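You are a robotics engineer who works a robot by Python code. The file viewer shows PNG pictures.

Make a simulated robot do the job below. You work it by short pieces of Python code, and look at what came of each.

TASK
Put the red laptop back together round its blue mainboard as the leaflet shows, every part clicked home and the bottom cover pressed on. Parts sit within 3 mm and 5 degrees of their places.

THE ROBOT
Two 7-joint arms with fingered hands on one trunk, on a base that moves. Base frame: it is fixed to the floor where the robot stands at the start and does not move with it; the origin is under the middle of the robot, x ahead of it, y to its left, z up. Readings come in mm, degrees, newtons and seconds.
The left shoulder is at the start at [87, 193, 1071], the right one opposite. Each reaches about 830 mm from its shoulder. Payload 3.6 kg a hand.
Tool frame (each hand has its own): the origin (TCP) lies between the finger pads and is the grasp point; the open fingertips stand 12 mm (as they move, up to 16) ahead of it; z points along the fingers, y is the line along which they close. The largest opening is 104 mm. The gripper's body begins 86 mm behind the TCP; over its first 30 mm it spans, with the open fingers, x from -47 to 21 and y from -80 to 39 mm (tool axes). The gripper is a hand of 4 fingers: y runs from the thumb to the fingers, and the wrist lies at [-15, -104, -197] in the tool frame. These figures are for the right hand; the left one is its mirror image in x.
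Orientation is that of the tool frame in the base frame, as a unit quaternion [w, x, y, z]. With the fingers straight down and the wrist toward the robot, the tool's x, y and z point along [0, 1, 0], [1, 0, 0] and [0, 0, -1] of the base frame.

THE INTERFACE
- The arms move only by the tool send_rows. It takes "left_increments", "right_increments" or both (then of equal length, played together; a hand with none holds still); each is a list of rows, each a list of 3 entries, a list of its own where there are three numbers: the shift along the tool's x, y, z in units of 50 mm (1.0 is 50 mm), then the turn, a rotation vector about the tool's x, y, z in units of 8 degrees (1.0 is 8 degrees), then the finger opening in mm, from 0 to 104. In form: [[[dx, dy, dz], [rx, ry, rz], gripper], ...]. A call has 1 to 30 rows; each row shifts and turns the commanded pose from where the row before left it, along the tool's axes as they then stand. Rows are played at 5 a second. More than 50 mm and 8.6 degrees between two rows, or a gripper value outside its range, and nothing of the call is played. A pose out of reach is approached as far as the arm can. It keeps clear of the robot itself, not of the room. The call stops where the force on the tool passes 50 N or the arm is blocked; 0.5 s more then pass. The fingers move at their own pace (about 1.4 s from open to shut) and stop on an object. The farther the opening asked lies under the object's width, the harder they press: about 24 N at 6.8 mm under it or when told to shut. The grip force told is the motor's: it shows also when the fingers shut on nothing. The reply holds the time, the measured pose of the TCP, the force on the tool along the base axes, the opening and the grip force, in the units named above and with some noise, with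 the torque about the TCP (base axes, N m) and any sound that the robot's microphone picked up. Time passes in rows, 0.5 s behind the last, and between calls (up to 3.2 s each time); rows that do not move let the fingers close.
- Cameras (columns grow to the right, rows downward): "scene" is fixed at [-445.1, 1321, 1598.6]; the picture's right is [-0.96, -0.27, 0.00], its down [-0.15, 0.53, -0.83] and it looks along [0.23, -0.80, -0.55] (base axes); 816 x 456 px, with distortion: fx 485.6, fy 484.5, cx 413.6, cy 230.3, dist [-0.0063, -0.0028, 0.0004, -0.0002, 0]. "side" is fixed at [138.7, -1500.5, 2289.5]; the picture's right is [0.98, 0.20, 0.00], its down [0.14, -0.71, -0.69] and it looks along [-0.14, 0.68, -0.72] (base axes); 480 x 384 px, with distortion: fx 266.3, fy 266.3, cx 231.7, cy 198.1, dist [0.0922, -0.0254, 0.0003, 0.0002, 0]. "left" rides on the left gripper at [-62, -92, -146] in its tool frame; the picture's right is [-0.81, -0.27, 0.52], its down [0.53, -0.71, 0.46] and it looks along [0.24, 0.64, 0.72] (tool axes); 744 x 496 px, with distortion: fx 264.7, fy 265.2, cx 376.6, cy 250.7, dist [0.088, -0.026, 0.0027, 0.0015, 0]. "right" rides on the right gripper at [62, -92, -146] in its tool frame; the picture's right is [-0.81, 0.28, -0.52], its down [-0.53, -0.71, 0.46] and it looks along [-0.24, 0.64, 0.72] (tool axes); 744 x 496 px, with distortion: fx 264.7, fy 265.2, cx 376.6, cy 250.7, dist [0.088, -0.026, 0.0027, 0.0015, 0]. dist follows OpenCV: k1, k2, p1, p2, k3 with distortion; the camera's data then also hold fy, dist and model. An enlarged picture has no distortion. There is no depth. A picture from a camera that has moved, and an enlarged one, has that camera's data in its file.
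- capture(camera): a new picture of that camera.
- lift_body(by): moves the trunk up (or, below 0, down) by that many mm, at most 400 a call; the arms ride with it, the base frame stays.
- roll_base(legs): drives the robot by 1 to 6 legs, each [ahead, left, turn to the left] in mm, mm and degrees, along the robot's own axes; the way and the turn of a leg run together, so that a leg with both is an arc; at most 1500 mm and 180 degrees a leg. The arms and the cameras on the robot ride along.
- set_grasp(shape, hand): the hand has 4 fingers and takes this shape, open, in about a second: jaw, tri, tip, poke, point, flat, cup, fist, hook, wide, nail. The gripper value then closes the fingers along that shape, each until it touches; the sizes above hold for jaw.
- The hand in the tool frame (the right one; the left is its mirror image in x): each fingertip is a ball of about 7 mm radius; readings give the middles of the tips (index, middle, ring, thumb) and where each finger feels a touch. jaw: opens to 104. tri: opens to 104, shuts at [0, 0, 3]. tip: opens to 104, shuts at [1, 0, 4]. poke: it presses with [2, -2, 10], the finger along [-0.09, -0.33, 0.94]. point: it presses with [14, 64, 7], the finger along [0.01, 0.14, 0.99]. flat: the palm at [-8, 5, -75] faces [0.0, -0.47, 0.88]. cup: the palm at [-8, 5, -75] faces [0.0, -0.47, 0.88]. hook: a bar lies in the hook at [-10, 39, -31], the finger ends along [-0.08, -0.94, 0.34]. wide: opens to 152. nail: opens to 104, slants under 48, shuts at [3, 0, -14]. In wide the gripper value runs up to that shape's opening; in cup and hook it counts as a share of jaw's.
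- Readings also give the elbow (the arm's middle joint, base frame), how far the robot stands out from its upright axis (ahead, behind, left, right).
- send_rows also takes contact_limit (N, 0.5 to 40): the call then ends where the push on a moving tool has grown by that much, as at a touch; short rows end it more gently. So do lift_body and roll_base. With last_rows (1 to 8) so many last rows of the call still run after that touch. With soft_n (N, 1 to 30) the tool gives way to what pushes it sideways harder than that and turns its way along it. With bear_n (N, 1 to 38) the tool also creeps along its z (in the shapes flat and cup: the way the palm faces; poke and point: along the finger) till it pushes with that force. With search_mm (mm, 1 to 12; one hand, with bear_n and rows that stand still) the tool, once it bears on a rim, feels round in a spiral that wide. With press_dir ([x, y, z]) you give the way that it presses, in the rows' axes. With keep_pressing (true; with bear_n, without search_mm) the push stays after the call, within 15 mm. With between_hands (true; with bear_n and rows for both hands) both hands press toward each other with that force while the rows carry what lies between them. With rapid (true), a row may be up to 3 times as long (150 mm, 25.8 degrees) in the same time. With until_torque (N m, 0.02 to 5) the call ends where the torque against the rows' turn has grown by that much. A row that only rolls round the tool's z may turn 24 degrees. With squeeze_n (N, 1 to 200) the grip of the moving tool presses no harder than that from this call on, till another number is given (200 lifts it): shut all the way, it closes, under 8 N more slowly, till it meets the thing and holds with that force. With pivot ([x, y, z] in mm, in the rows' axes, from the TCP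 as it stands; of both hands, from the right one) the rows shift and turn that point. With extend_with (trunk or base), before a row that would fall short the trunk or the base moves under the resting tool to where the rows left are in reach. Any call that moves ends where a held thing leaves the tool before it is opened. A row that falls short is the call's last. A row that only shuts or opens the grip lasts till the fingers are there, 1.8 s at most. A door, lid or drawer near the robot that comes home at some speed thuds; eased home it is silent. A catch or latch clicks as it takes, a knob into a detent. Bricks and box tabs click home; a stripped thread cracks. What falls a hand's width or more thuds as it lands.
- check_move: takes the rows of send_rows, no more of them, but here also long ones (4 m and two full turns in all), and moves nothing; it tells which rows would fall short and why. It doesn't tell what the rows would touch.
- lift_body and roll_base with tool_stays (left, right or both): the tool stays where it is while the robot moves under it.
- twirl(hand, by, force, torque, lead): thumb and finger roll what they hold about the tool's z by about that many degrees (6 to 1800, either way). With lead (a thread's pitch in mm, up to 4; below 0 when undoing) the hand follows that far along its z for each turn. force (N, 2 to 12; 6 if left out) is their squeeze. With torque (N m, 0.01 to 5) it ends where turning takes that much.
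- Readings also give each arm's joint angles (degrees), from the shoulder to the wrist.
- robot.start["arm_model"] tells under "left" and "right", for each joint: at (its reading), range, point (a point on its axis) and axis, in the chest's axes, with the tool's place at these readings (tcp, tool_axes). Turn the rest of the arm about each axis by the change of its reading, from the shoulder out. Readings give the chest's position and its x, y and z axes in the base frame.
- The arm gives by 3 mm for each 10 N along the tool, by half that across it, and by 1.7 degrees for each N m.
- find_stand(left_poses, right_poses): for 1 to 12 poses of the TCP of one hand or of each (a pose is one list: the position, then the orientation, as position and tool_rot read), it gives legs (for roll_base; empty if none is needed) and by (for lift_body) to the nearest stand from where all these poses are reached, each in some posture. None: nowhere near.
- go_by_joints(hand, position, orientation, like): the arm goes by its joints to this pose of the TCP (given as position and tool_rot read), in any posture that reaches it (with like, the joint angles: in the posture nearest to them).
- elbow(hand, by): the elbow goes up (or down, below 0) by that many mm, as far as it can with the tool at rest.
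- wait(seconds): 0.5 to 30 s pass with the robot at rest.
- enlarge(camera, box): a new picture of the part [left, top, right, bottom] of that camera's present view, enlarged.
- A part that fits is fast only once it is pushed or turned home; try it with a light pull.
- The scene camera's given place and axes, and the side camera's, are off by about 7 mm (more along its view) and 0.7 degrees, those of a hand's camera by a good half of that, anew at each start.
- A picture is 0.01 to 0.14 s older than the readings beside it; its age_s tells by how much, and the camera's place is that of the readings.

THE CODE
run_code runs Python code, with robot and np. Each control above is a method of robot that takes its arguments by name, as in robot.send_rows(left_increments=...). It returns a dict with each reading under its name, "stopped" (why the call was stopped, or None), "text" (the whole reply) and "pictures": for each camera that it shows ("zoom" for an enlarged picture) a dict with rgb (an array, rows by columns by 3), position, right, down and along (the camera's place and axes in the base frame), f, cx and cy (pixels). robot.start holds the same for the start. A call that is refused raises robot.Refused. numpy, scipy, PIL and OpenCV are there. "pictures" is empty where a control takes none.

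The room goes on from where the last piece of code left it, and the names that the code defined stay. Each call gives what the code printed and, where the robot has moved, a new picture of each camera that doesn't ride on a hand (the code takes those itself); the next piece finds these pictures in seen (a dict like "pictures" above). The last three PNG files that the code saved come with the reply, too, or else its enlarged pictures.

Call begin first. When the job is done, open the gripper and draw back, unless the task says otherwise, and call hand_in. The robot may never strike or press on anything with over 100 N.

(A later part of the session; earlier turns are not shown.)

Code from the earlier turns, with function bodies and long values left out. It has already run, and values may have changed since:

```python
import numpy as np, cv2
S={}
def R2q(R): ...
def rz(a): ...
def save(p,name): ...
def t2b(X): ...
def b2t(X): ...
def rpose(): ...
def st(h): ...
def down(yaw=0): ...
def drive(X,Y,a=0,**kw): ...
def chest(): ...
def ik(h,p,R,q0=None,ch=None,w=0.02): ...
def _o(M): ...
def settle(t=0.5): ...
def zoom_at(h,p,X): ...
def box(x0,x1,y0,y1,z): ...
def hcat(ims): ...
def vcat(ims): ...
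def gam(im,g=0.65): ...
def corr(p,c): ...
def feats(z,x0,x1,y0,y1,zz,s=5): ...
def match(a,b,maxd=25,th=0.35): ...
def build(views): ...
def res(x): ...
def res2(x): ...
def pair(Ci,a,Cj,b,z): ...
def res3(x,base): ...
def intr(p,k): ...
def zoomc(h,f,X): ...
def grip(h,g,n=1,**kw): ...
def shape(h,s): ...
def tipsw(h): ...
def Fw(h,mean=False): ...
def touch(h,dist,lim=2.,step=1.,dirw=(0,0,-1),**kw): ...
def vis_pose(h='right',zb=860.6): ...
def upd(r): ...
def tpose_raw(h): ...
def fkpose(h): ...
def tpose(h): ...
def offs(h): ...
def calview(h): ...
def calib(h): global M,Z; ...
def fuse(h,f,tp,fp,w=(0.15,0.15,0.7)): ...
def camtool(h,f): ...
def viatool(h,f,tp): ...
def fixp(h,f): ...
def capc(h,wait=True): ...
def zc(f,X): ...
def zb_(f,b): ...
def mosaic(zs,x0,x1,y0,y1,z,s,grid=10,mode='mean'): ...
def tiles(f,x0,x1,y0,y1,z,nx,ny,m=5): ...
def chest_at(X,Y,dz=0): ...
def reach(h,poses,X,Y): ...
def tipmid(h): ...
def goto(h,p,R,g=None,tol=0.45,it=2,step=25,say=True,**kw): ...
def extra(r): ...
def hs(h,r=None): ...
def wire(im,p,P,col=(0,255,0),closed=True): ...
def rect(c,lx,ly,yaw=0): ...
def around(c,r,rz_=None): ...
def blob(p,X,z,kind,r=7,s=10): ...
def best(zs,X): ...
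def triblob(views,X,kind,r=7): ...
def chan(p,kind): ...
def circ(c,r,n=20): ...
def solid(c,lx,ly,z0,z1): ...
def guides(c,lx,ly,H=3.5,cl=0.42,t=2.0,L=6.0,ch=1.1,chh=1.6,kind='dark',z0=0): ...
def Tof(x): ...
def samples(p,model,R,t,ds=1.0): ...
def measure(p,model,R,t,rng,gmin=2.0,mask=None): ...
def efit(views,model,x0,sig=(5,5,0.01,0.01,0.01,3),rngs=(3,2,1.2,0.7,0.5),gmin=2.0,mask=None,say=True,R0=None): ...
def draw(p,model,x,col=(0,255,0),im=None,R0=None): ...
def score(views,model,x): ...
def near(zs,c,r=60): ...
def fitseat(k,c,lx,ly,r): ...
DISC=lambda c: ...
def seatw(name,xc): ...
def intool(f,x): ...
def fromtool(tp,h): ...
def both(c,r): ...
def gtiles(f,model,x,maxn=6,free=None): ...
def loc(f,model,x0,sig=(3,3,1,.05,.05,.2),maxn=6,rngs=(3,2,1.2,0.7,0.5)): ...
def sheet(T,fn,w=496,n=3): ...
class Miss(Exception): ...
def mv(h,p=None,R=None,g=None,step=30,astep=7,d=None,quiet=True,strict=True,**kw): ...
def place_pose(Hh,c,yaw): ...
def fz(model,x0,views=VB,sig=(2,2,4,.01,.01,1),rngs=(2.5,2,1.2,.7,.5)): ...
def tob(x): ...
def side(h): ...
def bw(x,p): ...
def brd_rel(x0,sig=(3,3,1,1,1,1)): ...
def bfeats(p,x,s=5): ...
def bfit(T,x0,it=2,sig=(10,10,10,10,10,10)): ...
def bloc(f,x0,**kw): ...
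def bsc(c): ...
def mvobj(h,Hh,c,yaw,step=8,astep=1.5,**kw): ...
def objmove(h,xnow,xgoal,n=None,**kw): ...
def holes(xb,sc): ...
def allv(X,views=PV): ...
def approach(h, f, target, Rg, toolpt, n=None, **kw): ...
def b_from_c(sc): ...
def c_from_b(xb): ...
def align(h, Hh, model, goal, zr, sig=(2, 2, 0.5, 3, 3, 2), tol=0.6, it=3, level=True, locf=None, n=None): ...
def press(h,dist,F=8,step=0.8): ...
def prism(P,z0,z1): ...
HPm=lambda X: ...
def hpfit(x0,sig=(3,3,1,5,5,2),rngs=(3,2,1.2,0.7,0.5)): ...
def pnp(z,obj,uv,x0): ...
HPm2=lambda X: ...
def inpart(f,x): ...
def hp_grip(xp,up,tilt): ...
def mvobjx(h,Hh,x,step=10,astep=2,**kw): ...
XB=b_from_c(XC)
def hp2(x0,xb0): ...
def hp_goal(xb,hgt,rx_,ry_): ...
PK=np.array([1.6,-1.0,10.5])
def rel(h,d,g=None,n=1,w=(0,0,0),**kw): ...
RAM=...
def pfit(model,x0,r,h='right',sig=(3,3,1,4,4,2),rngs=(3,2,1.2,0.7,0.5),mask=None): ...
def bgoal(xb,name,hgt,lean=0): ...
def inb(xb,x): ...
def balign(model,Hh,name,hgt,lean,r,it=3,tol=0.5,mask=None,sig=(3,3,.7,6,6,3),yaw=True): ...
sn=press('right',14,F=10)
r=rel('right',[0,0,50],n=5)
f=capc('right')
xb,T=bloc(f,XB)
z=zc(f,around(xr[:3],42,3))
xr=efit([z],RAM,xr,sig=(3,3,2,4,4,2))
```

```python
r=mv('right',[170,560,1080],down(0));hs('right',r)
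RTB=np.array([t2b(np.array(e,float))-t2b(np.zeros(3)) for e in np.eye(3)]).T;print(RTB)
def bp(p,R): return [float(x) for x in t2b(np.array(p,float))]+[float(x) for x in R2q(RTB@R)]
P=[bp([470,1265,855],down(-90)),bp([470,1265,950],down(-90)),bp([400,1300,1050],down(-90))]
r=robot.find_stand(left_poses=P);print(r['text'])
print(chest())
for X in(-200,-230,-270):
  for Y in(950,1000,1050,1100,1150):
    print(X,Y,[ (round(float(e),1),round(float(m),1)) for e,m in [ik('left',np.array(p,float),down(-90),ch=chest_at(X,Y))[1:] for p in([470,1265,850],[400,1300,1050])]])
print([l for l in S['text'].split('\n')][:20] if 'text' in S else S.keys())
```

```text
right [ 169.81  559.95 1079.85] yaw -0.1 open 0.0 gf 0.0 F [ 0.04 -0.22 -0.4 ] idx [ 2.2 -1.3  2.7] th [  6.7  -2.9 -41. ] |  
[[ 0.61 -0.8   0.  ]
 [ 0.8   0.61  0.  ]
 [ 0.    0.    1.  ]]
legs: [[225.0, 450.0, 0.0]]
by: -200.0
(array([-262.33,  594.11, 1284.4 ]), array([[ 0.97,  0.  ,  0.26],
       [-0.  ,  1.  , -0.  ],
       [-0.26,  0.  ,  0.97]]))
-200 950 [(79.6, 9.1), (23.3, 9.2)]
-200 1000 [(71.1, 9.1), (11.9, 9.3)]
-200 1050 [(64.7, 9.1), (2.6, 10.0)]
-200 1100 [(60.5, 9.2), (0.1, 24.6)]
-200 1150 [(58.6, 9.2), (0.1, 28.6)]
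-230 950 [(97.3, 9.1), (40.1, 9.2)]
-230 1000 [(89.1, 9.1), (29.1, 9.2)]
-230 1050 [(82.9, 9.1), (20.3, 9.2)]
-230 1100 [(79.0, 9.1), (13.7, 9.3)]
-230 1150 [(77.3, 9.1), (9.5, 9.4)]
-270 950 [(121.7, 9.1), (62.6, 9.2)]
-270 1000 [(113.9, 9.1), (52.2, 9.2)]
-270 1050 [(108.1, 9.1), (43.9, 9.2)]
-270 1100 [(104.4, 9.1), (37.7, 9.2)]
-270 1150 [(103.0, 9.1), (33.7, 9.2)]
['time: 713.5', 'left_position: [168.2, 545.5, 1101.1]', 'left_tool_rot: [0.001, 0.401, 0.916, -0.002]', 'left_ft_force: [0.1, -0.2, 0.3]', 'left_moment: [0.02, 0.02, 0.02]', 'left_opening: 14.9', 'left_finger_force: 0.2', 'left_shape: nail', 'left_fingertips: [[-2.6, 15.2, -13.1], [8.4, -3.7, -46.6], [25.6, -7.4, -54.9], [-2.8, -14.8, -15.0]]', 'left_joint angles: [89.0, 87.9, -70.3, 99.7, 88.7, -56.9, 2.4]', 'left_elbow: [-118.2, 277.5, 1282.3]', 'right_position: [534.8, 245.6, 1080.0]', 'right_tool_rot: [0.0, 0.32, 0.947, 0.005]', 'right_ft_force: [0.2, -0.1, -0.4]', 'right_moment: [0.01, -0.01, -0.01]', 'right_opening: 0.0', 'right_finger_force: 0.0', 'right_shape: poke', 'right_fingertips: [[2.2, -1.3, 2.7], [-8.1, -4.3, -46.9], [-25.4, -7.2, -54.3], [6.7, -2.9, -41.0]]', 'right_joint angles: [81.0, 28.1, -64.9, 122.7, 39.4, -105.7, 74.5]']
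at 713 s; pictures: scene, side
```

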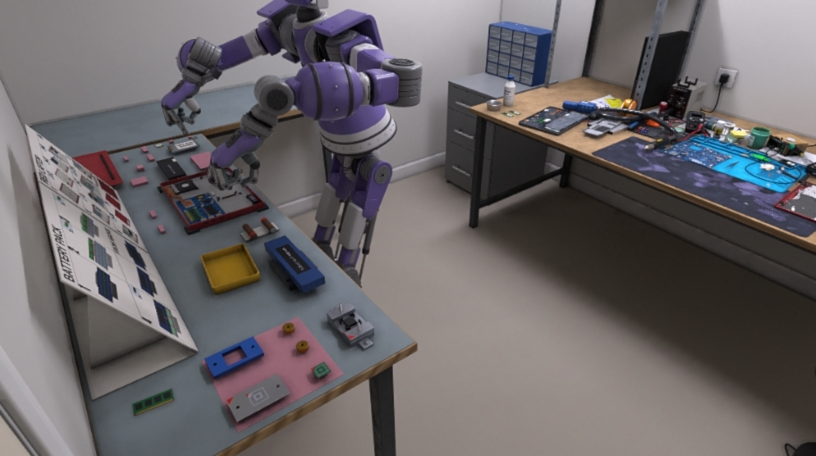

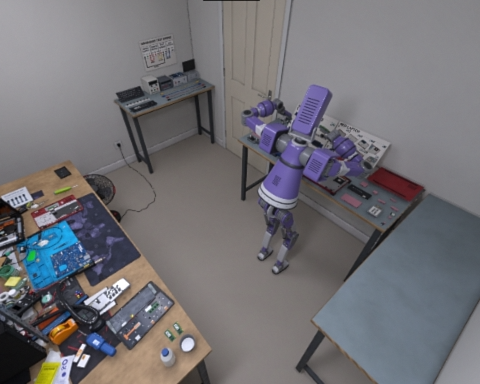

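```python
print('\n'.join(S['text'].split('\n')[20:]))
print({k:v for k,v in robot.start.items() if k not in('pictures','text','arm_model')})
ch0=chest()
def chst(X,Y,a=0,dz=0):
    rp=rpose();c,R=chest();A=rz(a-rp[2]);return (np.array([X,Y,0])+A@(c-np.array([rp[0],rp[1],0]))+[0,0,dz],A@R)
for dz in(0,-100,-200):
 for X,Y,a in[(-170,1150,0),(-200,1150,0),(-200,1250,-20),(-200,1350,-30),(-200,1300,-45),(-150,1600,-45),(-100,1650,-45),(-50,1650,-60),(100,1700,-90)]:
    print(dz,X,Y,a,[ (round(float(e),1),round(float(m),1)) for e,m in [ik('left',np.array(p,float),down(-90),ch=chst(X,Y,a,dz))[1:] for p in([470,1265,850],[400,1300,1050])]])
```

```text
right_elbow: [670.8, -41.8, 1173.3]
right joints allow a turn about the tool's z of: [100.0, -230.0]
trunk travel left (down, up): [-502.0, 35.0]
robot x, y, heading: [242.3, -87.1, 52.4]
stands out: [516.0, 260.0, 569.0, 386.0]
chest position: [247.3, -78.2, 1284.4]
chest axes: [[0.5883, 0.7664, -0.2577], [-0.7932, 0.6089, 0.0], [0.157, 0.2044, 0.9662]]
{'stopped': None, 'time': 0.0, 'left_position': [484.0, 263.1, 1126.2], 'left_tool_rot': [0.0, 0.707, 0.707, 0.0], 'left_ft_force': [0.1, 0.5, 0.5], 'left_moment': [0.0, 0.04, 0.02], 'left_opening': 103.3, 'left_finger_force': 0.0, 'left_shape': 'jaw', 'left_fingertips': [[-5.7, 57.7, 2.7], [11.6, 59.3, 4.4], [27.9, 60.3, -0.3], [0.1, -58.8, 1.7]], 'left_joint angles': [126.7, 54.8, -39.8, 109.2, 77.4, -115.2, 43.1], 'left_elbow': [279.6, 437.1, 1101.8], 'right_position': [440.2, -193.5, 1024.8], 'right_tool_rot': [-0.001, 0.707, 0.707, 0.0], 'right_ft_force': [0.9, -0.3, -0.2], 'right_moment': [0.0, -0.03, -0.04], 'right_opening': 103.5, 'right_finger_force': 0.0, 'right_shape': 'jaw', 'right_fingertips': [[5.8, 58.4, 3.7], [-10.9, 59.0, 4.5], [-28.0, 59.4, 0.8], [-0.3, -58.5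, 1.4]], 'right_joint angles': [109.9, 52.9, -36.1, 133.2, -106.0, 115.0, -117.3], 'right_elbow': [288.2, -433.2, 1042.7], 'trunk travel left (down, up)': [-300.0, 236.0], 'robot x, y, heading': [3.0, -3.3, -0.0], 'stands out': [560.0, 284.0, 515.0, 506.0], 'chest position': [70.5, -0.1, 1082.7], 'chest axes': [[0.8266, 0.0, -0.5628], [0.0, 1.0, 0.0], [0.5628, 0.0, 0.8266]]}
0 -170 1150 0 [(41.1, 9.2), (0.0, 32.1)]
0 -200 1150 0 [(59.3, 9.2), (0.1, 28.4)]
0 -200 1250 -20 [(21.8, 9.2), (0.0, 41.6)]
0 -200 1350 -30 [(13.1, 9.3), (0.0, 48.4)]
0 -200 1300 -45 [(0.0, 42.3), (0.0, 48.3)]
0 -150 1600 -45 [(21.3, 9.2), (0.0, 56.6)]
0 -100 1650 -45 [(17.3, 9.2), (0.0, 57.9)]
0 -50 1650 -60 [(0.0, 57.7), (0.0, 42.7)]
0 100 1700 -90 [(0.0, 42.6), (0.0, 11.2)]
-100 -170 1150 0 [(22.9, 9.2), (0.0, 23.6)]
-100 -200 1150 0 [(41.1, 9.2), (0.1, 20.2)]
-100 -200 1250 -20 [(3.2, 9.8), (0.0, 31.5)]
-100 -200 1350 -30 [(0.1, 29.7), (0.0, 37.5)]
-100 -200 1300 -45 [(0.0, 50.0), (0.0, 40.3)]
-100 -150 1600 -45 [(1.2, 10.9), (0.0, 46.1)]
-100 -100 1650 -45 [(0.1, 23.9), (0.0, 48.0)]
-100 -50 1650 -60 [(0.0, 70.1), (0.0, 43.9)]
-100 100 1700 -90 [(0.0, 31.0), (0.0, 12.5)]
-200 -170 1150 0 [(14.8, 9.3), (0.1, 13.5)]
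-200 -200 1150 0 [(33.1, 9.2), (6.0, 9.5)]
-200 -200 1250 -20 [(0.1, 28.5), (0.0, 20.5)]
-200 -200 1350 -30 [(0.1, 41.3), (0.0, 25.9)]
-200 -200 1300 -45 [(0.0, 46.4), (0.0, 22.5)]
-200 -150 1600 -45 [(0.1, 32.1), (0.0, 35.5)]
-200 -100 1650 -45 [(0.1, 37.8), (0.0, 38.1)]
-200 -50 1650 -60 [(0.0, 58.9), (0.0, 35.2)]
-200 100 1700 -90 [(0.0, 25.7), (0.0, 20.8)]
at 713 s; pictures: none, as the robot has not moved
```

```python
for X,Y,a in[(-240,1320,-45),(-260,1320,-45),(-240,1380,-45),(-240,1320,-55),(-260,1320,-55)]:
    print(X,Y,a,[ (round(float(e),1),round(float(m),1)) for dz in(0,-60) for e,m in [ik('left',np.array(p,float),down(-90),ch=chst(X,Y,a,dz))[1:] for p in([470,1265,850],[400,1300,1050])]])
r=drive(-300,1320);print(rpose(),S['stopped']);st('left');st('right')
```

```text
-240 1320 -45 [(8.6, 9.4), (0.0, 50.3), (0.1, 26.1), (0.0, 42.5)]
-260 1320 -45 [(20.3, 9.2), (0.0, 47.9), (7.8, 9.4), (0.0, 39.9)]
-240 1380 -45 [(14.7, 9.3), (0.0, 50.9), (2.1, 10.2), (0.0, 43.2)]
-240 1320 -55 [(0.1, 24.7), (0.0, 41.9), (0.0, 42.6), (0.0, 45.9)]
-260 1320 -55 [(8.2, 9.3), (0.0, 40.9), (0.1, 26.8), (0.0, 44.7)]
base [-299.76 1319.54   -0.45] None 
[-299.76 1319.54   -0.45] None
left p [ 161.45 1759.22 1099.5 ] yaw -10.2 z [-0. -0. -1.] open 14.9 gf 0.0 F [-0.12 -0.34 -0.2 ] M [-0.02  0.04  0.01] J [89.0, 87.9, -70.3, 99.7, 88.7, -56.9, 2.4] stop None
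right p [ 143.68 1286.12 1079.51] yaw -0.3 z [ 0.01 -0.   -1.  ] open 0.0 gf 0.0 F [-0.48 -0.36  0.8 ] M [-0.01  0.   -0.01] J [81.1, 28.0, -65.0, 122.5, 39.4, -105.7, 74.4] stop None
at 720 s; pictures: scene, side
```

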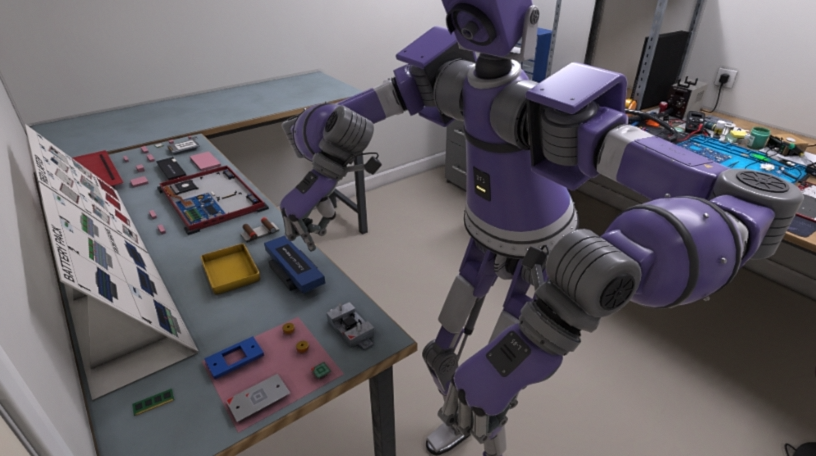

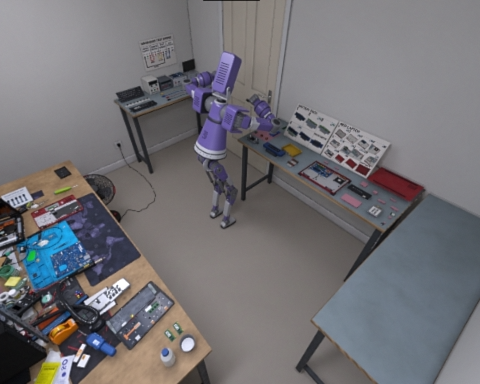

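```python
r=upd(robot.roll_base(legs=[[0,0,-45]]));print(rpose(),S['stopped']);st('left');st('right')
r=mv('left',[330,1330,1100],down(-80));st('left')
```

```text
[-303.05 1321.56  -46.05] None
left p [ 334.83 1298.1  1100.21] yaw -55.6 z [-0.  0. -1.] open 14.9 gf 0.1 F [-0.02 -0.64 -0.7 ] M [0.   0.03 0.01] J [89.0, 87.9, -70.3, 99.7, 88.7, -57.0, 2.4] stop None
right p [ -14.27  978.66 1079.92] yaw -45.6 z [ 0.01 -0.   -1.  ] open 0.0 gf 0.0 F [-0.14  0.02  0.3 ] M [0.05 0.   0.03] J [81.0, 28.0, -64.9, 122.6, 39.4, -105.6, 74.4] stop None
left p [ 330.23 1330.35 1100.74] yaw -80.1 z [ 0. -0. -1.] open 14.9 gf 0.0 F [0.86 0.03 0.6 ] M [ 0.02  0.01 -0.02] J [87.5, 88.9, -68.9, 89.5, 111.5, -63.2, -38.4] stop None
at 724 s; pictures: scene, side
```

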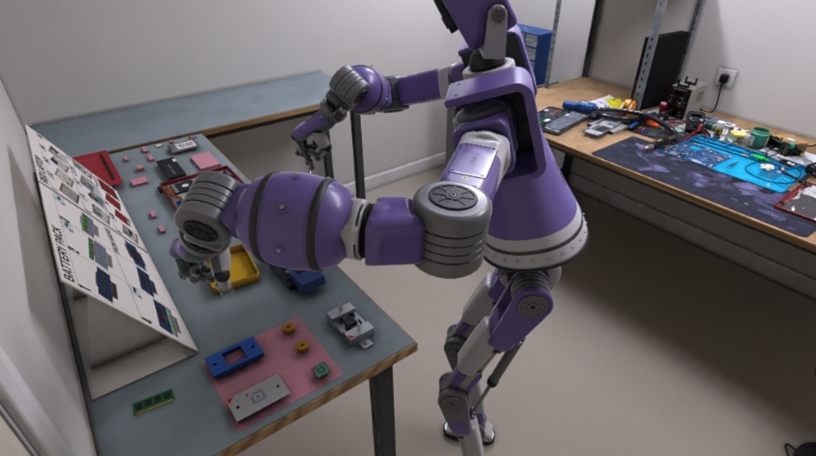

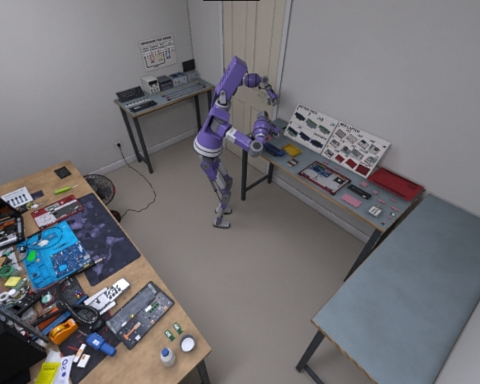

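```python
def drv(X,Y,a=None,**kw):
    rp=rpose();d=rz(-rp[2])@np.array([X-rp[0],Y-rp[1],0]);legs=[[float(d[0]),float(d[1]),0.]]
    if a is not None and abs(a-rp[2])>1: legs.append([0.,0.,float(a-rp[2])])
    r=upd(robot.roll_base(legs=legs,**kw));print('base',rpose(),r['stopped'],extra(r));return r
drv(-222,1315,-50);st('left')
print(ik('left',np.array([470,1265,850.]),down(-90))[1:])
r=mv('left',[430,1310,1000],down(-90),g=42);st('left')
f=capc('left')
z=zc(f,around([470,1265,852],70,3))
save(hcat([gam(f['rgb']),gam(z['rgb'])]),'a.png')
save(mosaic([f],330,580,1150,1440,851,3,20),'b.png')
```

```text
base [-215.19 1315.88  -49.95] None 
left p [ 408.15 1279.73 1100.25] yaw -84.1 z [ 0. -0. -1.] open 14.9 gf 0.1 F [-0.15 -1.12 -0.5 ] M [-0.03  0.01  0.03] J [87.5, 88.8, -68.9, 89.5, 111.4, -63.2, -38.2] stop None
(0.04641309814465636, 33.79913612313923)
left p [ 432.11 1309.95 1000.58] yaw -90.0 z [-0. -0. -1.] open 42.5 gf 0.1 F [-0.08  0.44 -0.4 ] M [ 0.01 -0.   -0.01] J [76.6, 85.5, -74.5, 76.5, 124.6, -56.0, -63.5] stop None
at 727 s; pictures: scene, side, a.png, b.png
```

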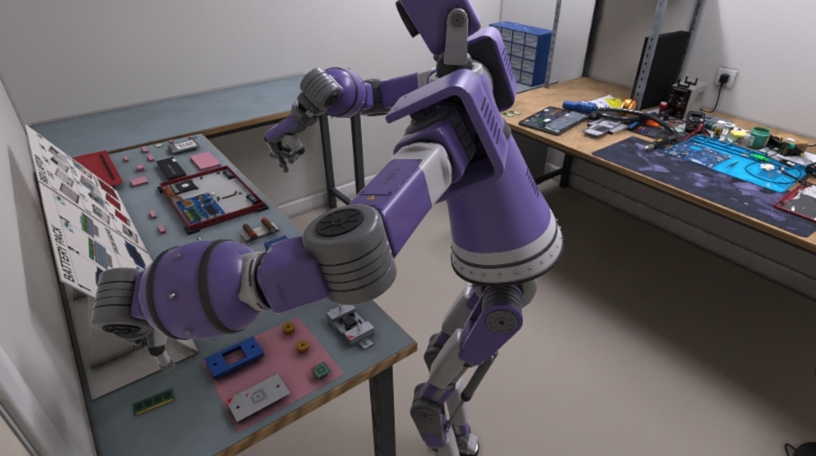

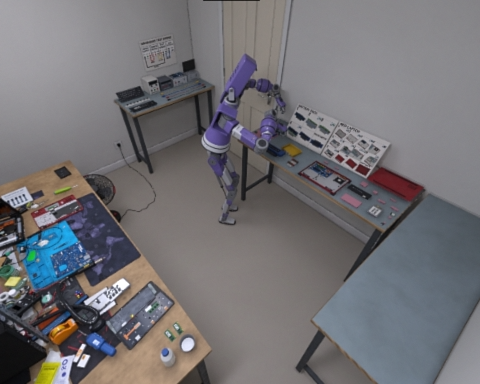

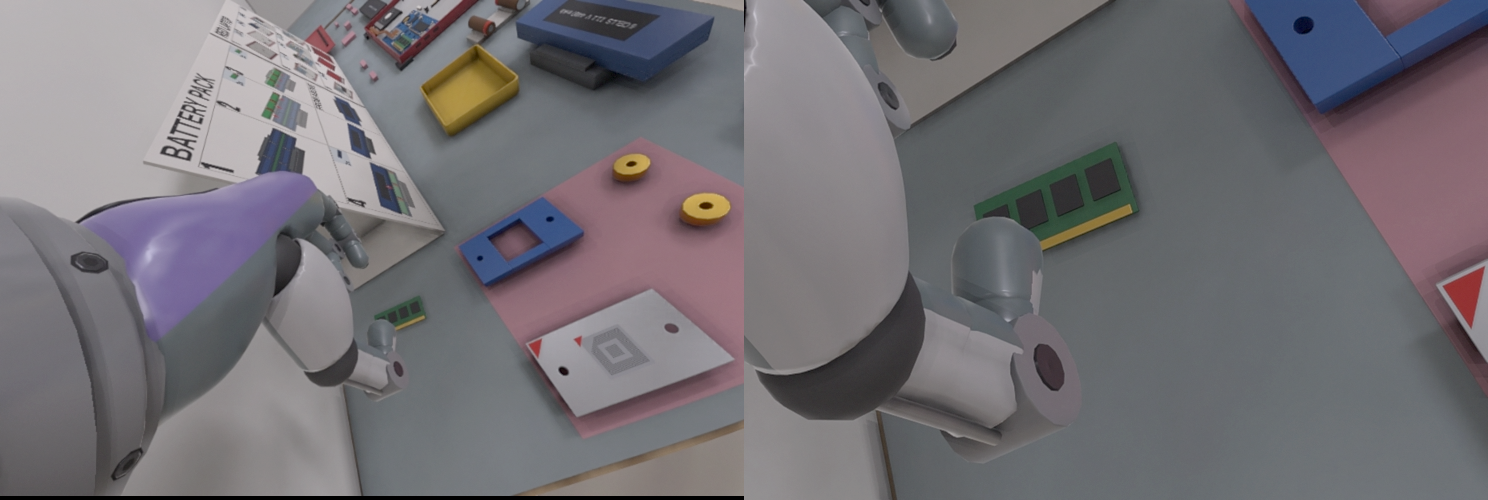

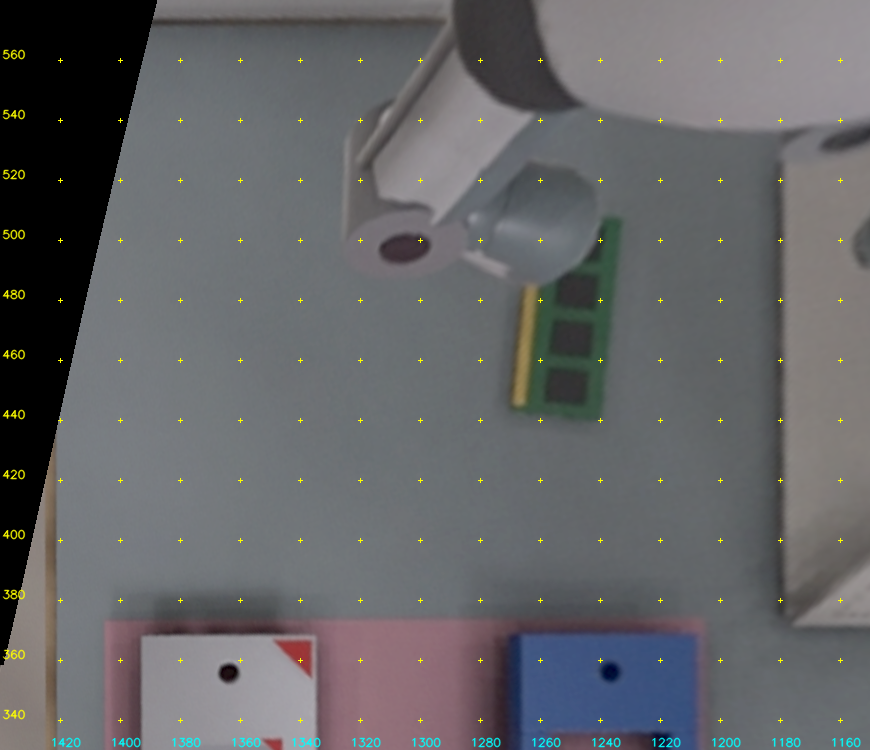

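```python
xr=np.array([475,1252,853.5,0,0,84.]);V=[]
for p in([480,1262,950],[478,1256,900]):
    r=mv('left',p,down(-96),g=42,step=15);hs('left',r)
    f,z,xr=pfit(RAM,xr,45,h='left',sig=(4,4,4,1,1,3),rngs=(4,3,2,1.2,.7,.5));V.append((f,z,xr))
save(hcat([draw(z,RAM,x) for f,z,x in V]),'a.png')
save(gam(f['rgb']),'b.png')
print(tipsw('left'))
```

```text
left [ 479.25 1262.2   951.24] yaw -95.9 open 42.5 gf 0.1 F [-0.36 -0.02 -0.5 ] idx [ -0.9  27.3 -14.1] th [ -0.6 -28.8 -14.9] |  
efit [ 474.58 1252.29  851.04    0.35   -0.38   84.04] n 434 med 0.06
left [ 478.66 1255.92  899.89] yaw -95.9 open 42.5 gf 0.0 F [ 0.75 -0.82  0.  ] idx [ -0.9  27.3 -14.1] th [ -0.6 -28.8 -14.9] |  
efit [ 474.28 1252.02  851.26    0.52   -0.53   83.96] n 358 med 0.08
[[ 474.34 1228.73  913.94]
 [ 486.79 1258.7   946.34]
 [ 504.27 1260.62  954.65]
 [ 480.49 1284.49  914.54]]
at 731 s; pictures: scene, side, a.png, b.png
```

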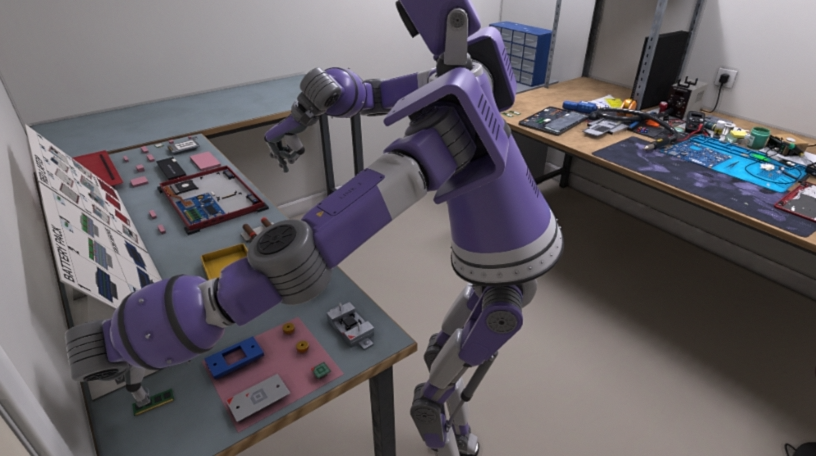

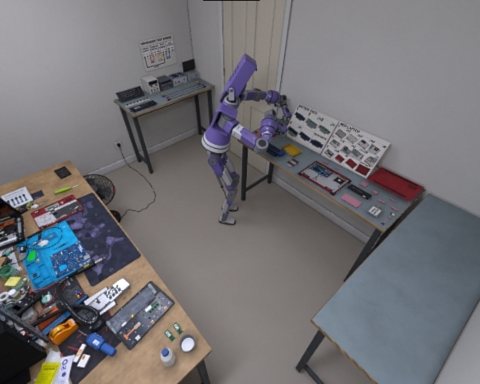

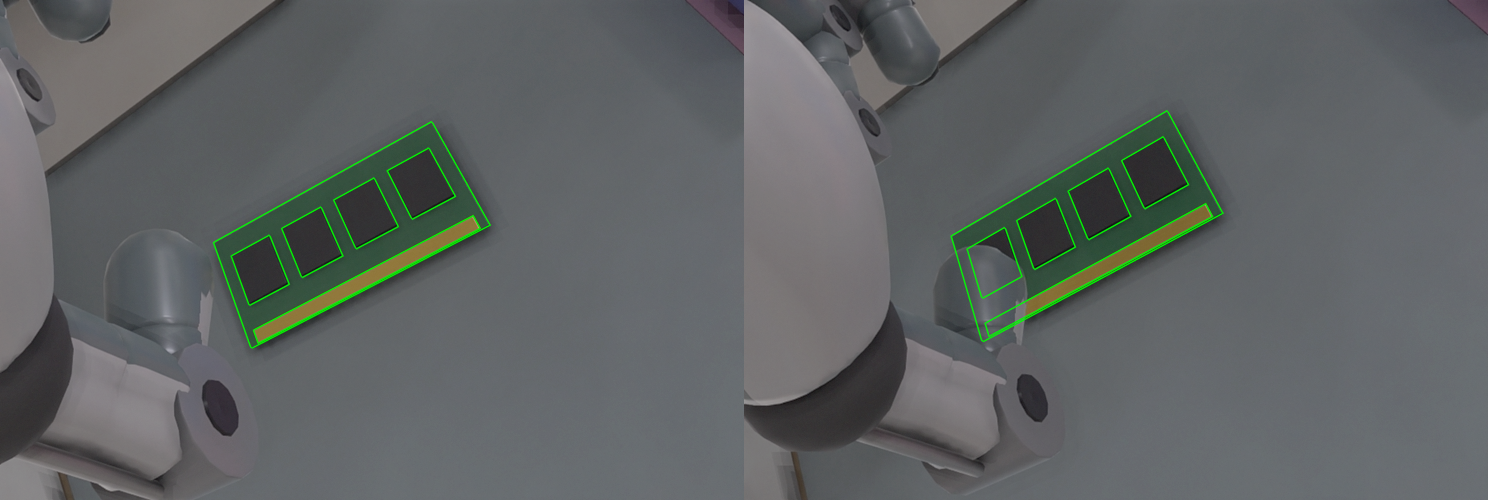

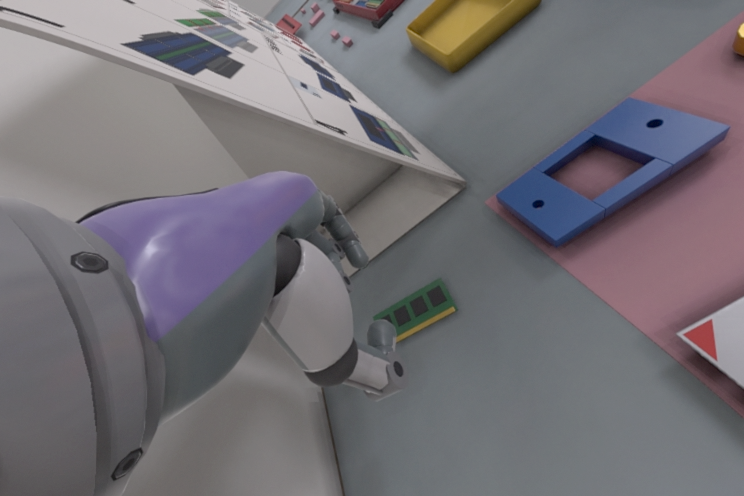

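```python
r=grip('left',40,n=2);hs('left',r)
tp=np.array(S['left_fingertips']);mid=(tp[0]+tp[3])/2;print(mid)
r=approach('left',f,[xr[0],xr[1],xr[2]+5],down(xr[5]-180),[mid[0],mid[1],-6],contact_limit=2);hs('left',r)
f2,z2,x2=pfit(RAM,xr,45,h='left',sig=(2,2,2,1,1,2));print(intool(f2,x2)[0],tipsw('left'))
save(draw(z2,RAM,x2),'a.png')
```

```text
left [ 478.02 1255.52  899.86] yaw -96.0 open 40.6 gf 0.0 F [ 0.01 -0.17 -0.22] idx [ -1.   26.7 -13.7] th [ -0.7 -27.8 -15.2] |  left_mean force: [0.14, -0.09, -0.22] | right_mean force: [-0.18, 0.45, -0.09]
[ -0.85  -0.55 -14.45]
left [ 473.67 1250.57  850.58] yaw -96.1 open 40.3 gf 0.2 F [ 0.94  0.09 -0.6 ] idx [ -1.   26.7 -13.7] th [ -0.7 -27.8 -15.2] |  
efit [ 475.32 1252.28  851.91    0.35   -0.56   83.94] n 312 med 0.08
[ 0.93 -1.46 -0.9 ] [[ 470.31 1224.45  864.44]
 [ 482.74 1253.68  897.4 ]
 [ 500.2  1255.55  905.76]
 [ 476.32 1278.61  865.99]]
at 735 s; pictures: scene, side, a.png
```

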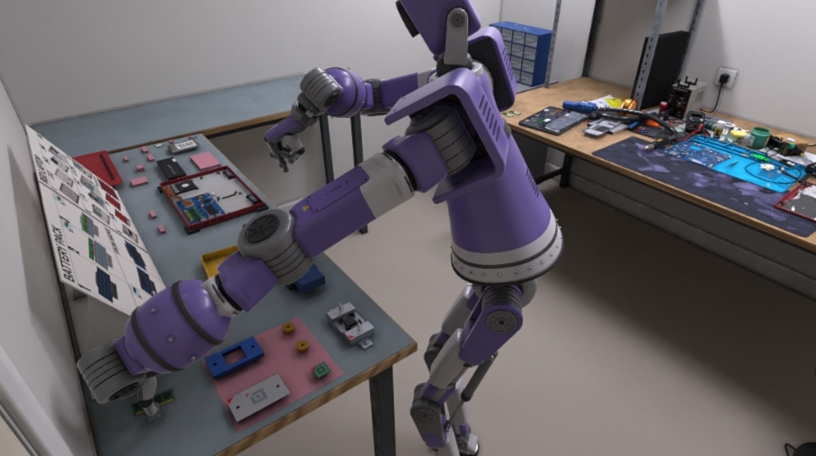

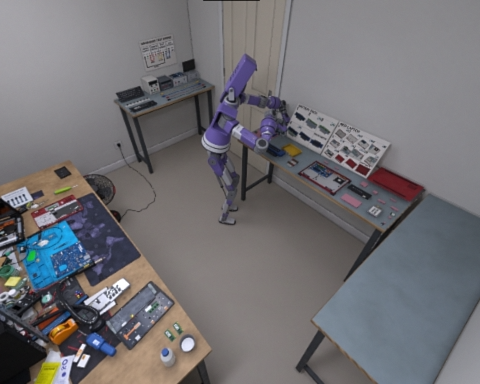

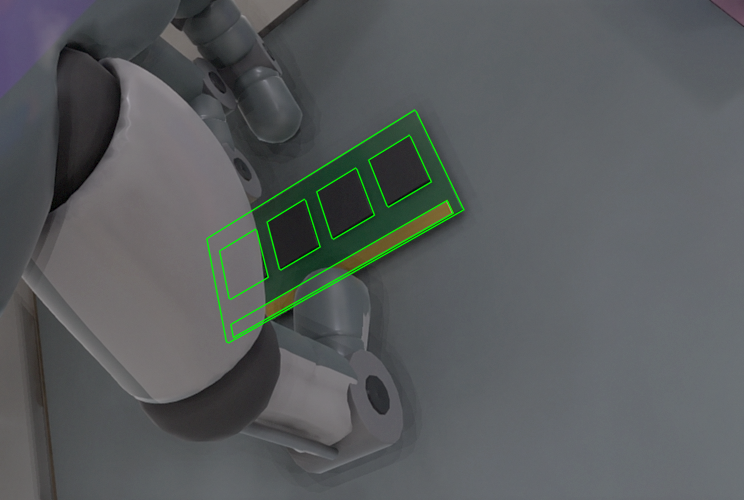

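```python
r=rel('left',[2.6,0.6,0],n=2)
r=touch('left',10,2.5,0.8)
r=grip('left',40,n=3,bear_n=3);hs('left',r)
r=grip('left',0,n=6,bear_n=3,squeeze_n=5);hs('left',r)
f2,z2,x2=pfit(RAM,x2,45,h='left',sig=(2,2,2,4,4,3));print(intool(f2,x2)[0])
save(hcat([gam(z2['rgb']),draw(z2,RAM,x2)]),'a.png')
```

```text
touch [ 473.43 1251.22  842.8 ] F [ 0.64 -0.02  3.2 ] M [-0.05  0.03  0.02] open 40.3 | None | left_touch: [[-4.8, 22.0, -7.9], -, -, -]
left [ 473.38 1251.38  842.9 ] yaw -96.0 open 40.7 gf 0.0 F [0.51 0.17 2.66] idx [ -2.2  27.1 -14.2] th [ -1.4 -28.3 -15.5] |  left_mean force: [0.18, 0.51, 2.66] | left_touch: [[-4.6, 22.7, -6.1], -, -, -] | right_mean force: [0.24, -0.15, 0.01]
left [ 473.55 1251.58  843.1 ] yaw -96.0 open 23.4 gf 4.2 F [ 0.02 -0.08  3.39] idx [ -3.1  19.  -14.3] th [ -1.4 -20.3 -15.5] |  left_mean force: [0.08, -0.03, 3.39] | left_touch: [[0.4, 14.0, -7.5], -, -, [-3.7, -15.8, -7.9]] | right_mean force: [-0.19, -0.06, -0.13]
efit [ 474.51 1252.31  850.98   -0.07   -0.54   85.12] n 251 med 0.06
[ 1.35 -1.17 -7.83]
at 742 s; pictures: scene, side, a.png
```

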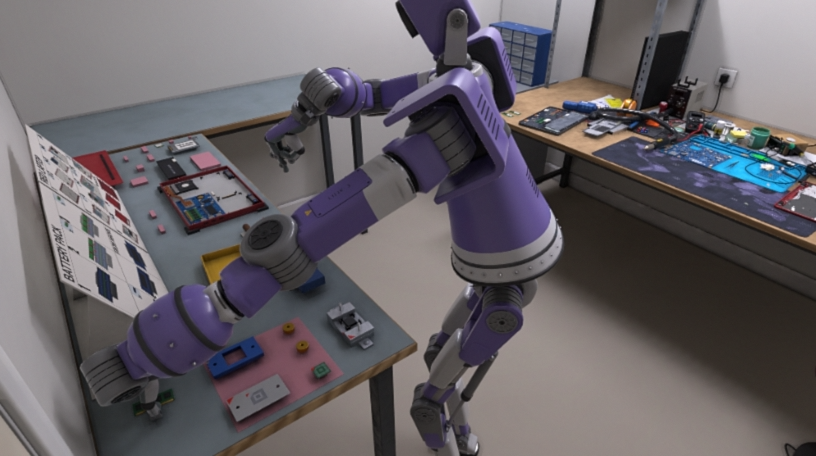

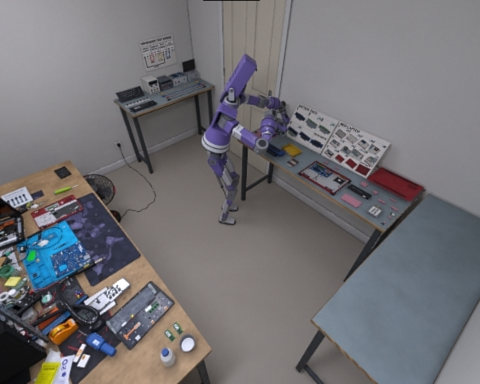

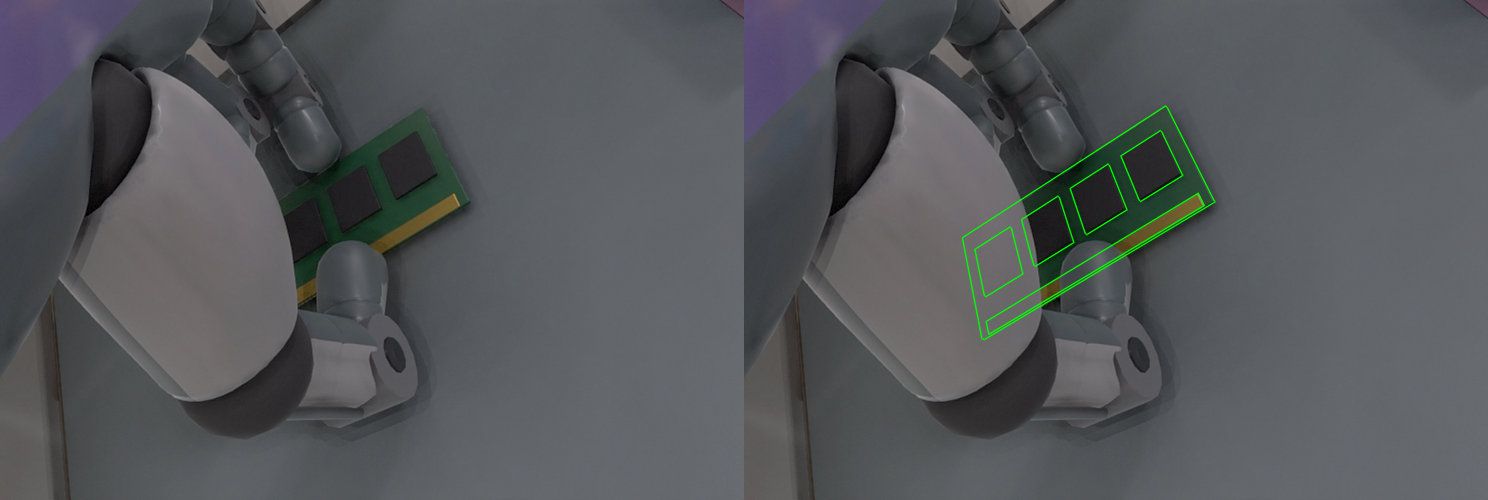

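```python
HB=intool(f2,x2)
r=rel('left',[0,0,16],n=3);hs('left',r)
f2,z2,x2=pfit(RAM,fromtool(tpose('left'),HB),45,h='left',sig=(2,2,2,8,8,3));print(intool(f2,x2)[0])
save(hcat([gam(z2['rgb']),draw(z2,RAM,x2)]),'a.png')
```

```text
left [ 472.99 1251.25  858.77] yaw -95.9 open 22.0 gf 5.1 F [ 0.34 -0.62 -0.8 ] idx [ -3.   18.1 -12.9] th [ -3.2 -19.5 -14.7] |  left_touch: [[0.0, 13.0, -8.2], -, -, [-3.1, -15.4, -8.3]]
efit [ 474.2  1252.23  866.17    2.9     2.67   85.85] n 248 med 0.06
[ 1.34 -1.86 -7.29]
at 744 s; pictures: scene, side, a.png
```

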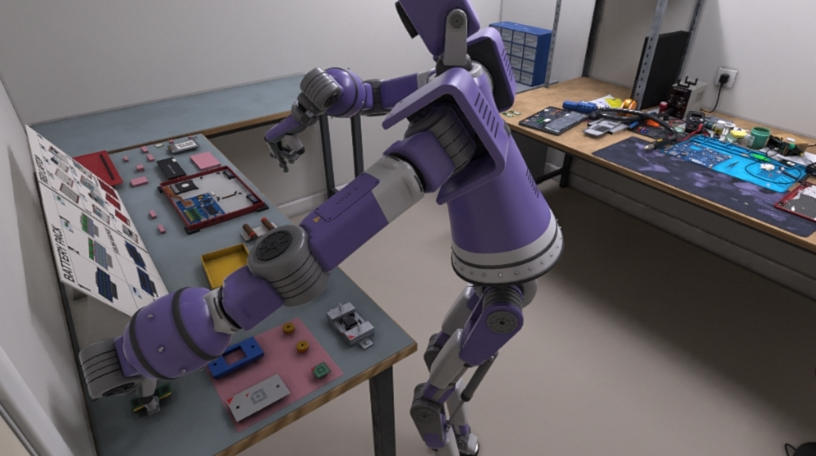

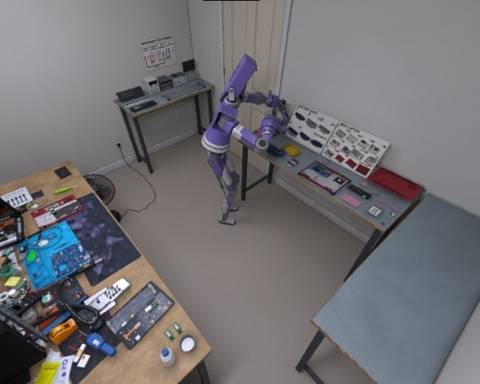

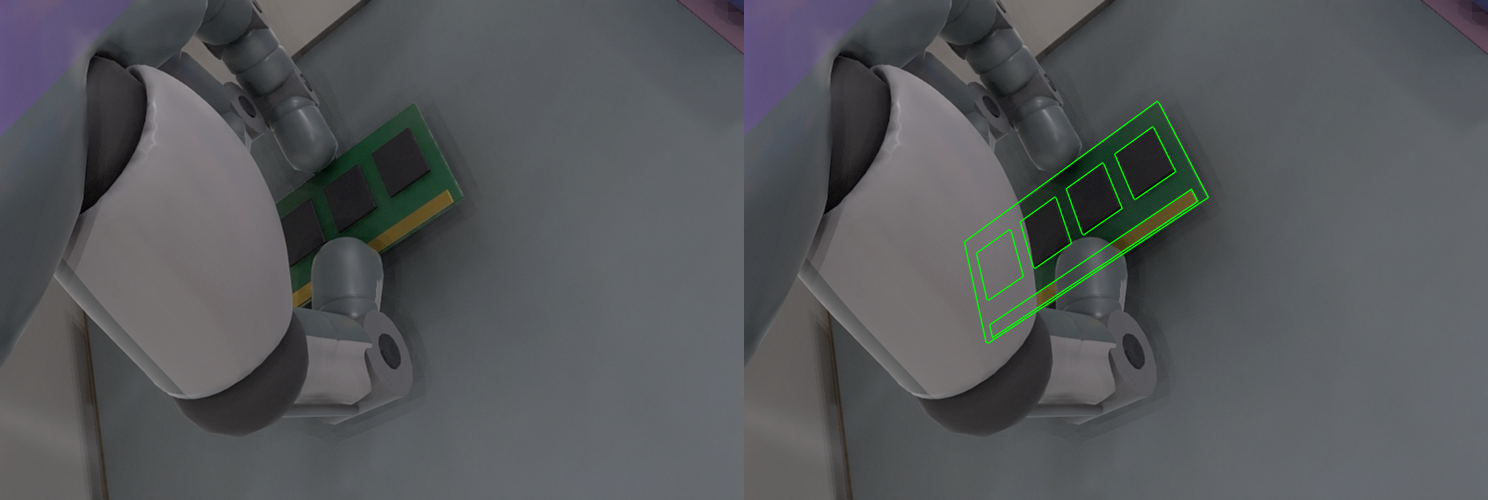

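```python
HB=intool(f2,x2)
r=rel('left',[0,0,48],n=6);hs('left',r)
for X,Y,a in[(-230,900,-50),(-230,800,-50),(-230,700,-50),(-230,600,-50),(-230,900,-70),(-230,800,-70),(-230,1000,-70),(-230,600,-30),(-230,700,-30),(-230,500,-30),(-260,800,-60)]:
    o=[]
    for p in([174,646,857],[174,646,960]):
        q,e,m=ik('left',np.array(p,float),down(-180),ch=chst(X,Y,a,0));o.append((round(float(e),1),round(float(m),1)))
    print(X,Y,a,o,np.round(q))
print([ (j['range']) for j in robot.start['arm_model']['left']['joints']] if 'joints' in robot.start['arm_model']['left'] else robot.start['arm_model']['left'])
```

```text
left [ 474.04 1251.42  906.92] yaw -95.9 open 22.0 gf 5.2 F [ 0.06 -0.08  0.  ] idx [ -3.   18.1 -12.9] th [ -3.2 -19.5 -14.7] |  left_touch: [[-0.1, 12.8, -8.3], -, -, [-3.2, -16.4, -8.5]]
-230 900 -50 [(0.0, 32.8), (0.0, 26.4)] [ 86.  38. -79.  73. 112. -89. -98.]
-230 800 -50 [(0.0, 36.8), (0.0, 28.5)] [ 79.  56. -76.  94. 112. -87. -96.]
-230 700 -50 [(0.0, 40.3), (0.0, 30.6)] [  72.   73.  -73.  108.  114.  -84. -102.]
-230 600 -50 [(0.0, 40.3), (0.0, 29.0)] [  66.   91.  -75.  115.  116.  -81. -114.]
-230 900 -70 [(0.0, 43.0), (0.0, 34.6)] [ 74.  68. -72.  92. 116. -80. -94.]
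-230 800 -70 [(0.0, 46.9), (0.0, 36.0)] [  67.   87.  -73.  108.  120.  -73. -100.]
-230 1000 -70 [(0.0, 35.2), (0.0, 29.0)] [ 83.  50. -75.  68. 115. -86. -97.]
-230 600 -30 [(0.0, 29.6), (0.0, 19.8)] [  78.   61.  -77.  102.  110.  -95. -110.]
-230 700 -30 [(0.0, 29.5), (0.0, 21.4)] [  83.   44.  -80.   91.  110.  -94. -104.]
-230 500 -30 [(0.0, 30.0), (0.0, 18.8)] [  72.   76.  -74.  106.  110.  -96. -122.]
-260 800 -60 [(0.0, 39.2), (0.0, 30.2)] [  74.   70.  -72.   95.  116.  -85. -101.]
{'at': [126.7, 54.76, -39.81, 109.22, 77.35, -115.17, 43.06], 'range': [[-66.0, 170.0], [-23.0, 147.0], [-147.0, 147.0], [2.0, 144.0], [-164.0, 164.0], [-115.0, 115.0], [-172.0, 172.0]], 'point': [[20.0, 124.6, 0.0], [20.0, 192.6, 0.0], [63.3, 269.1, 32.3], [163.2, 436.7, 134.7], [158.0, 398.7, 223.4], [120.8, 277.7, 372.9], [172.9, 277.7, 355.2]], 'axis': [[0.0, -1.0, 0.0], [-0.5977, 0.0, 0.8017], [-0.4626, -0.8167, -0.3449], [0.8857, -0.4433, -0.1383], [0.19, 0.6177, -0.7631], [-0.2195, -0.7309, -0.6463], [-0.9469, 0.0, 0.3216]], 'slides': [False, False, False, False, False, False, False], 'tcp': [318.1, 262.7, 268.6], 'tool_axes': [[-0.0001, 1.0, -0.0004], [0.8267, 0.0003, 0.5627], [0.5627, -0.0002, -0.8267]]}
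at 745 s; pictures: scene, side
```

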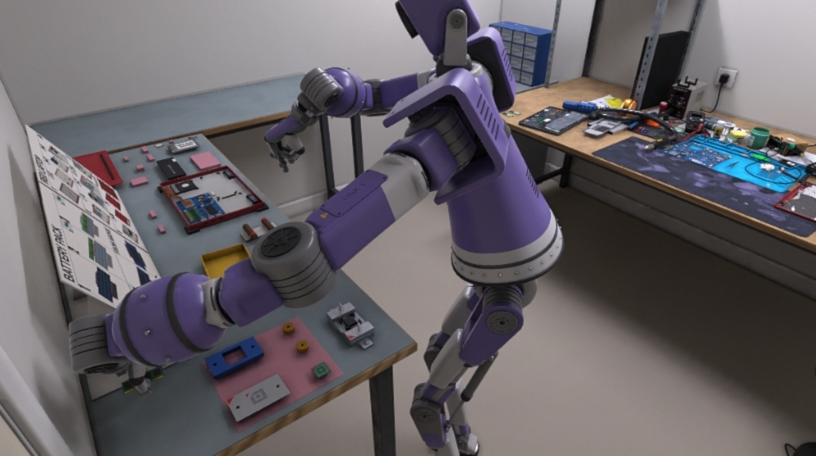

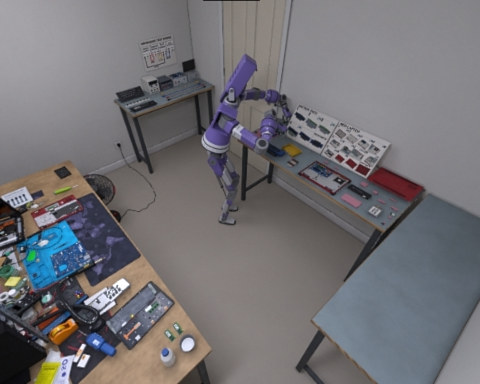

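```python
r=mv('left',[440,1280,935],down(-96),step=15);hs('left',r)
r=mv('left',[240,1270,935],down(-110),step=15,astep=3);hs('left',r)
r=mv('left',[215,1200,935],down(-180),step=15,astep=4);hs('left',r);st('left')
f2,z2,x2=pfit(RAM,fromtool(tpose('left'),HB),45,h='left',sig=(2,2,2,8,8,3));print(intool(f2,x2)[0]);HB=intool(f2,x2)
save(hcat([gam(f2['rgb']),draw(z2,RAM,x2)]),'a.png');print(b2t(np.array(S['left_elbow'])))
```

```text
left [ 438.72 1280.42  934.41] yaw -95.9 open 22.3 gf 5.1 F [-0.15  1.02 -0.2 ] idx [ -3.   18.1 -12.9] th [ -3.2 -19.5 -14.7] |  left_touch: [[1.0, 13.3, -8.2], -, -, [-3.0, -16.0, -7.5]]
left [ 240.09 1269.81  934.49] yaw -109.9 open 22.3 gf 5.0 F [-0.56 -0.42 -0.3 ] idx [ -3.   18.1 -12.9] th [ -3.2 -19.5 -14.7] |  left_touch: [[0.5, 13.6, -7.6], -, -, [-3.3, -15.9, -8.3]]
left [ 214.12 1199.61  935.44] yaw 179.8 open 22.2 gf 5.0 F [-0.26  0.18 -0.5 ] idx [ -3.   18.1 -12.9] th [ -3.2 -19.5 -14.7] |  left_touch: [[1.1, 13.1, -8.5], -, -, [-3.0, -16.3, -8.6]]
left p [ 214.12 1199.61  935.44] yaw 179.8 z [-0.   -0.01 -1.  ] open 22.2 gf 5.0 F [-0.26  0.18 -0.5 ] M [0.01 0.01 0.  ] J [70.4, 59.5, -68.6, 91.5, 109.3, -89.1, -103.5] stop None
efit [ 215.97 1198.2   942.44    4.05    0.27    2.03] n 232 med 0.07
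[ 1.56 -1.85 -6.85]
[ 245.07 1460.98 1183.7 ]
at 754 s; pictures: scene, side, a.png
```

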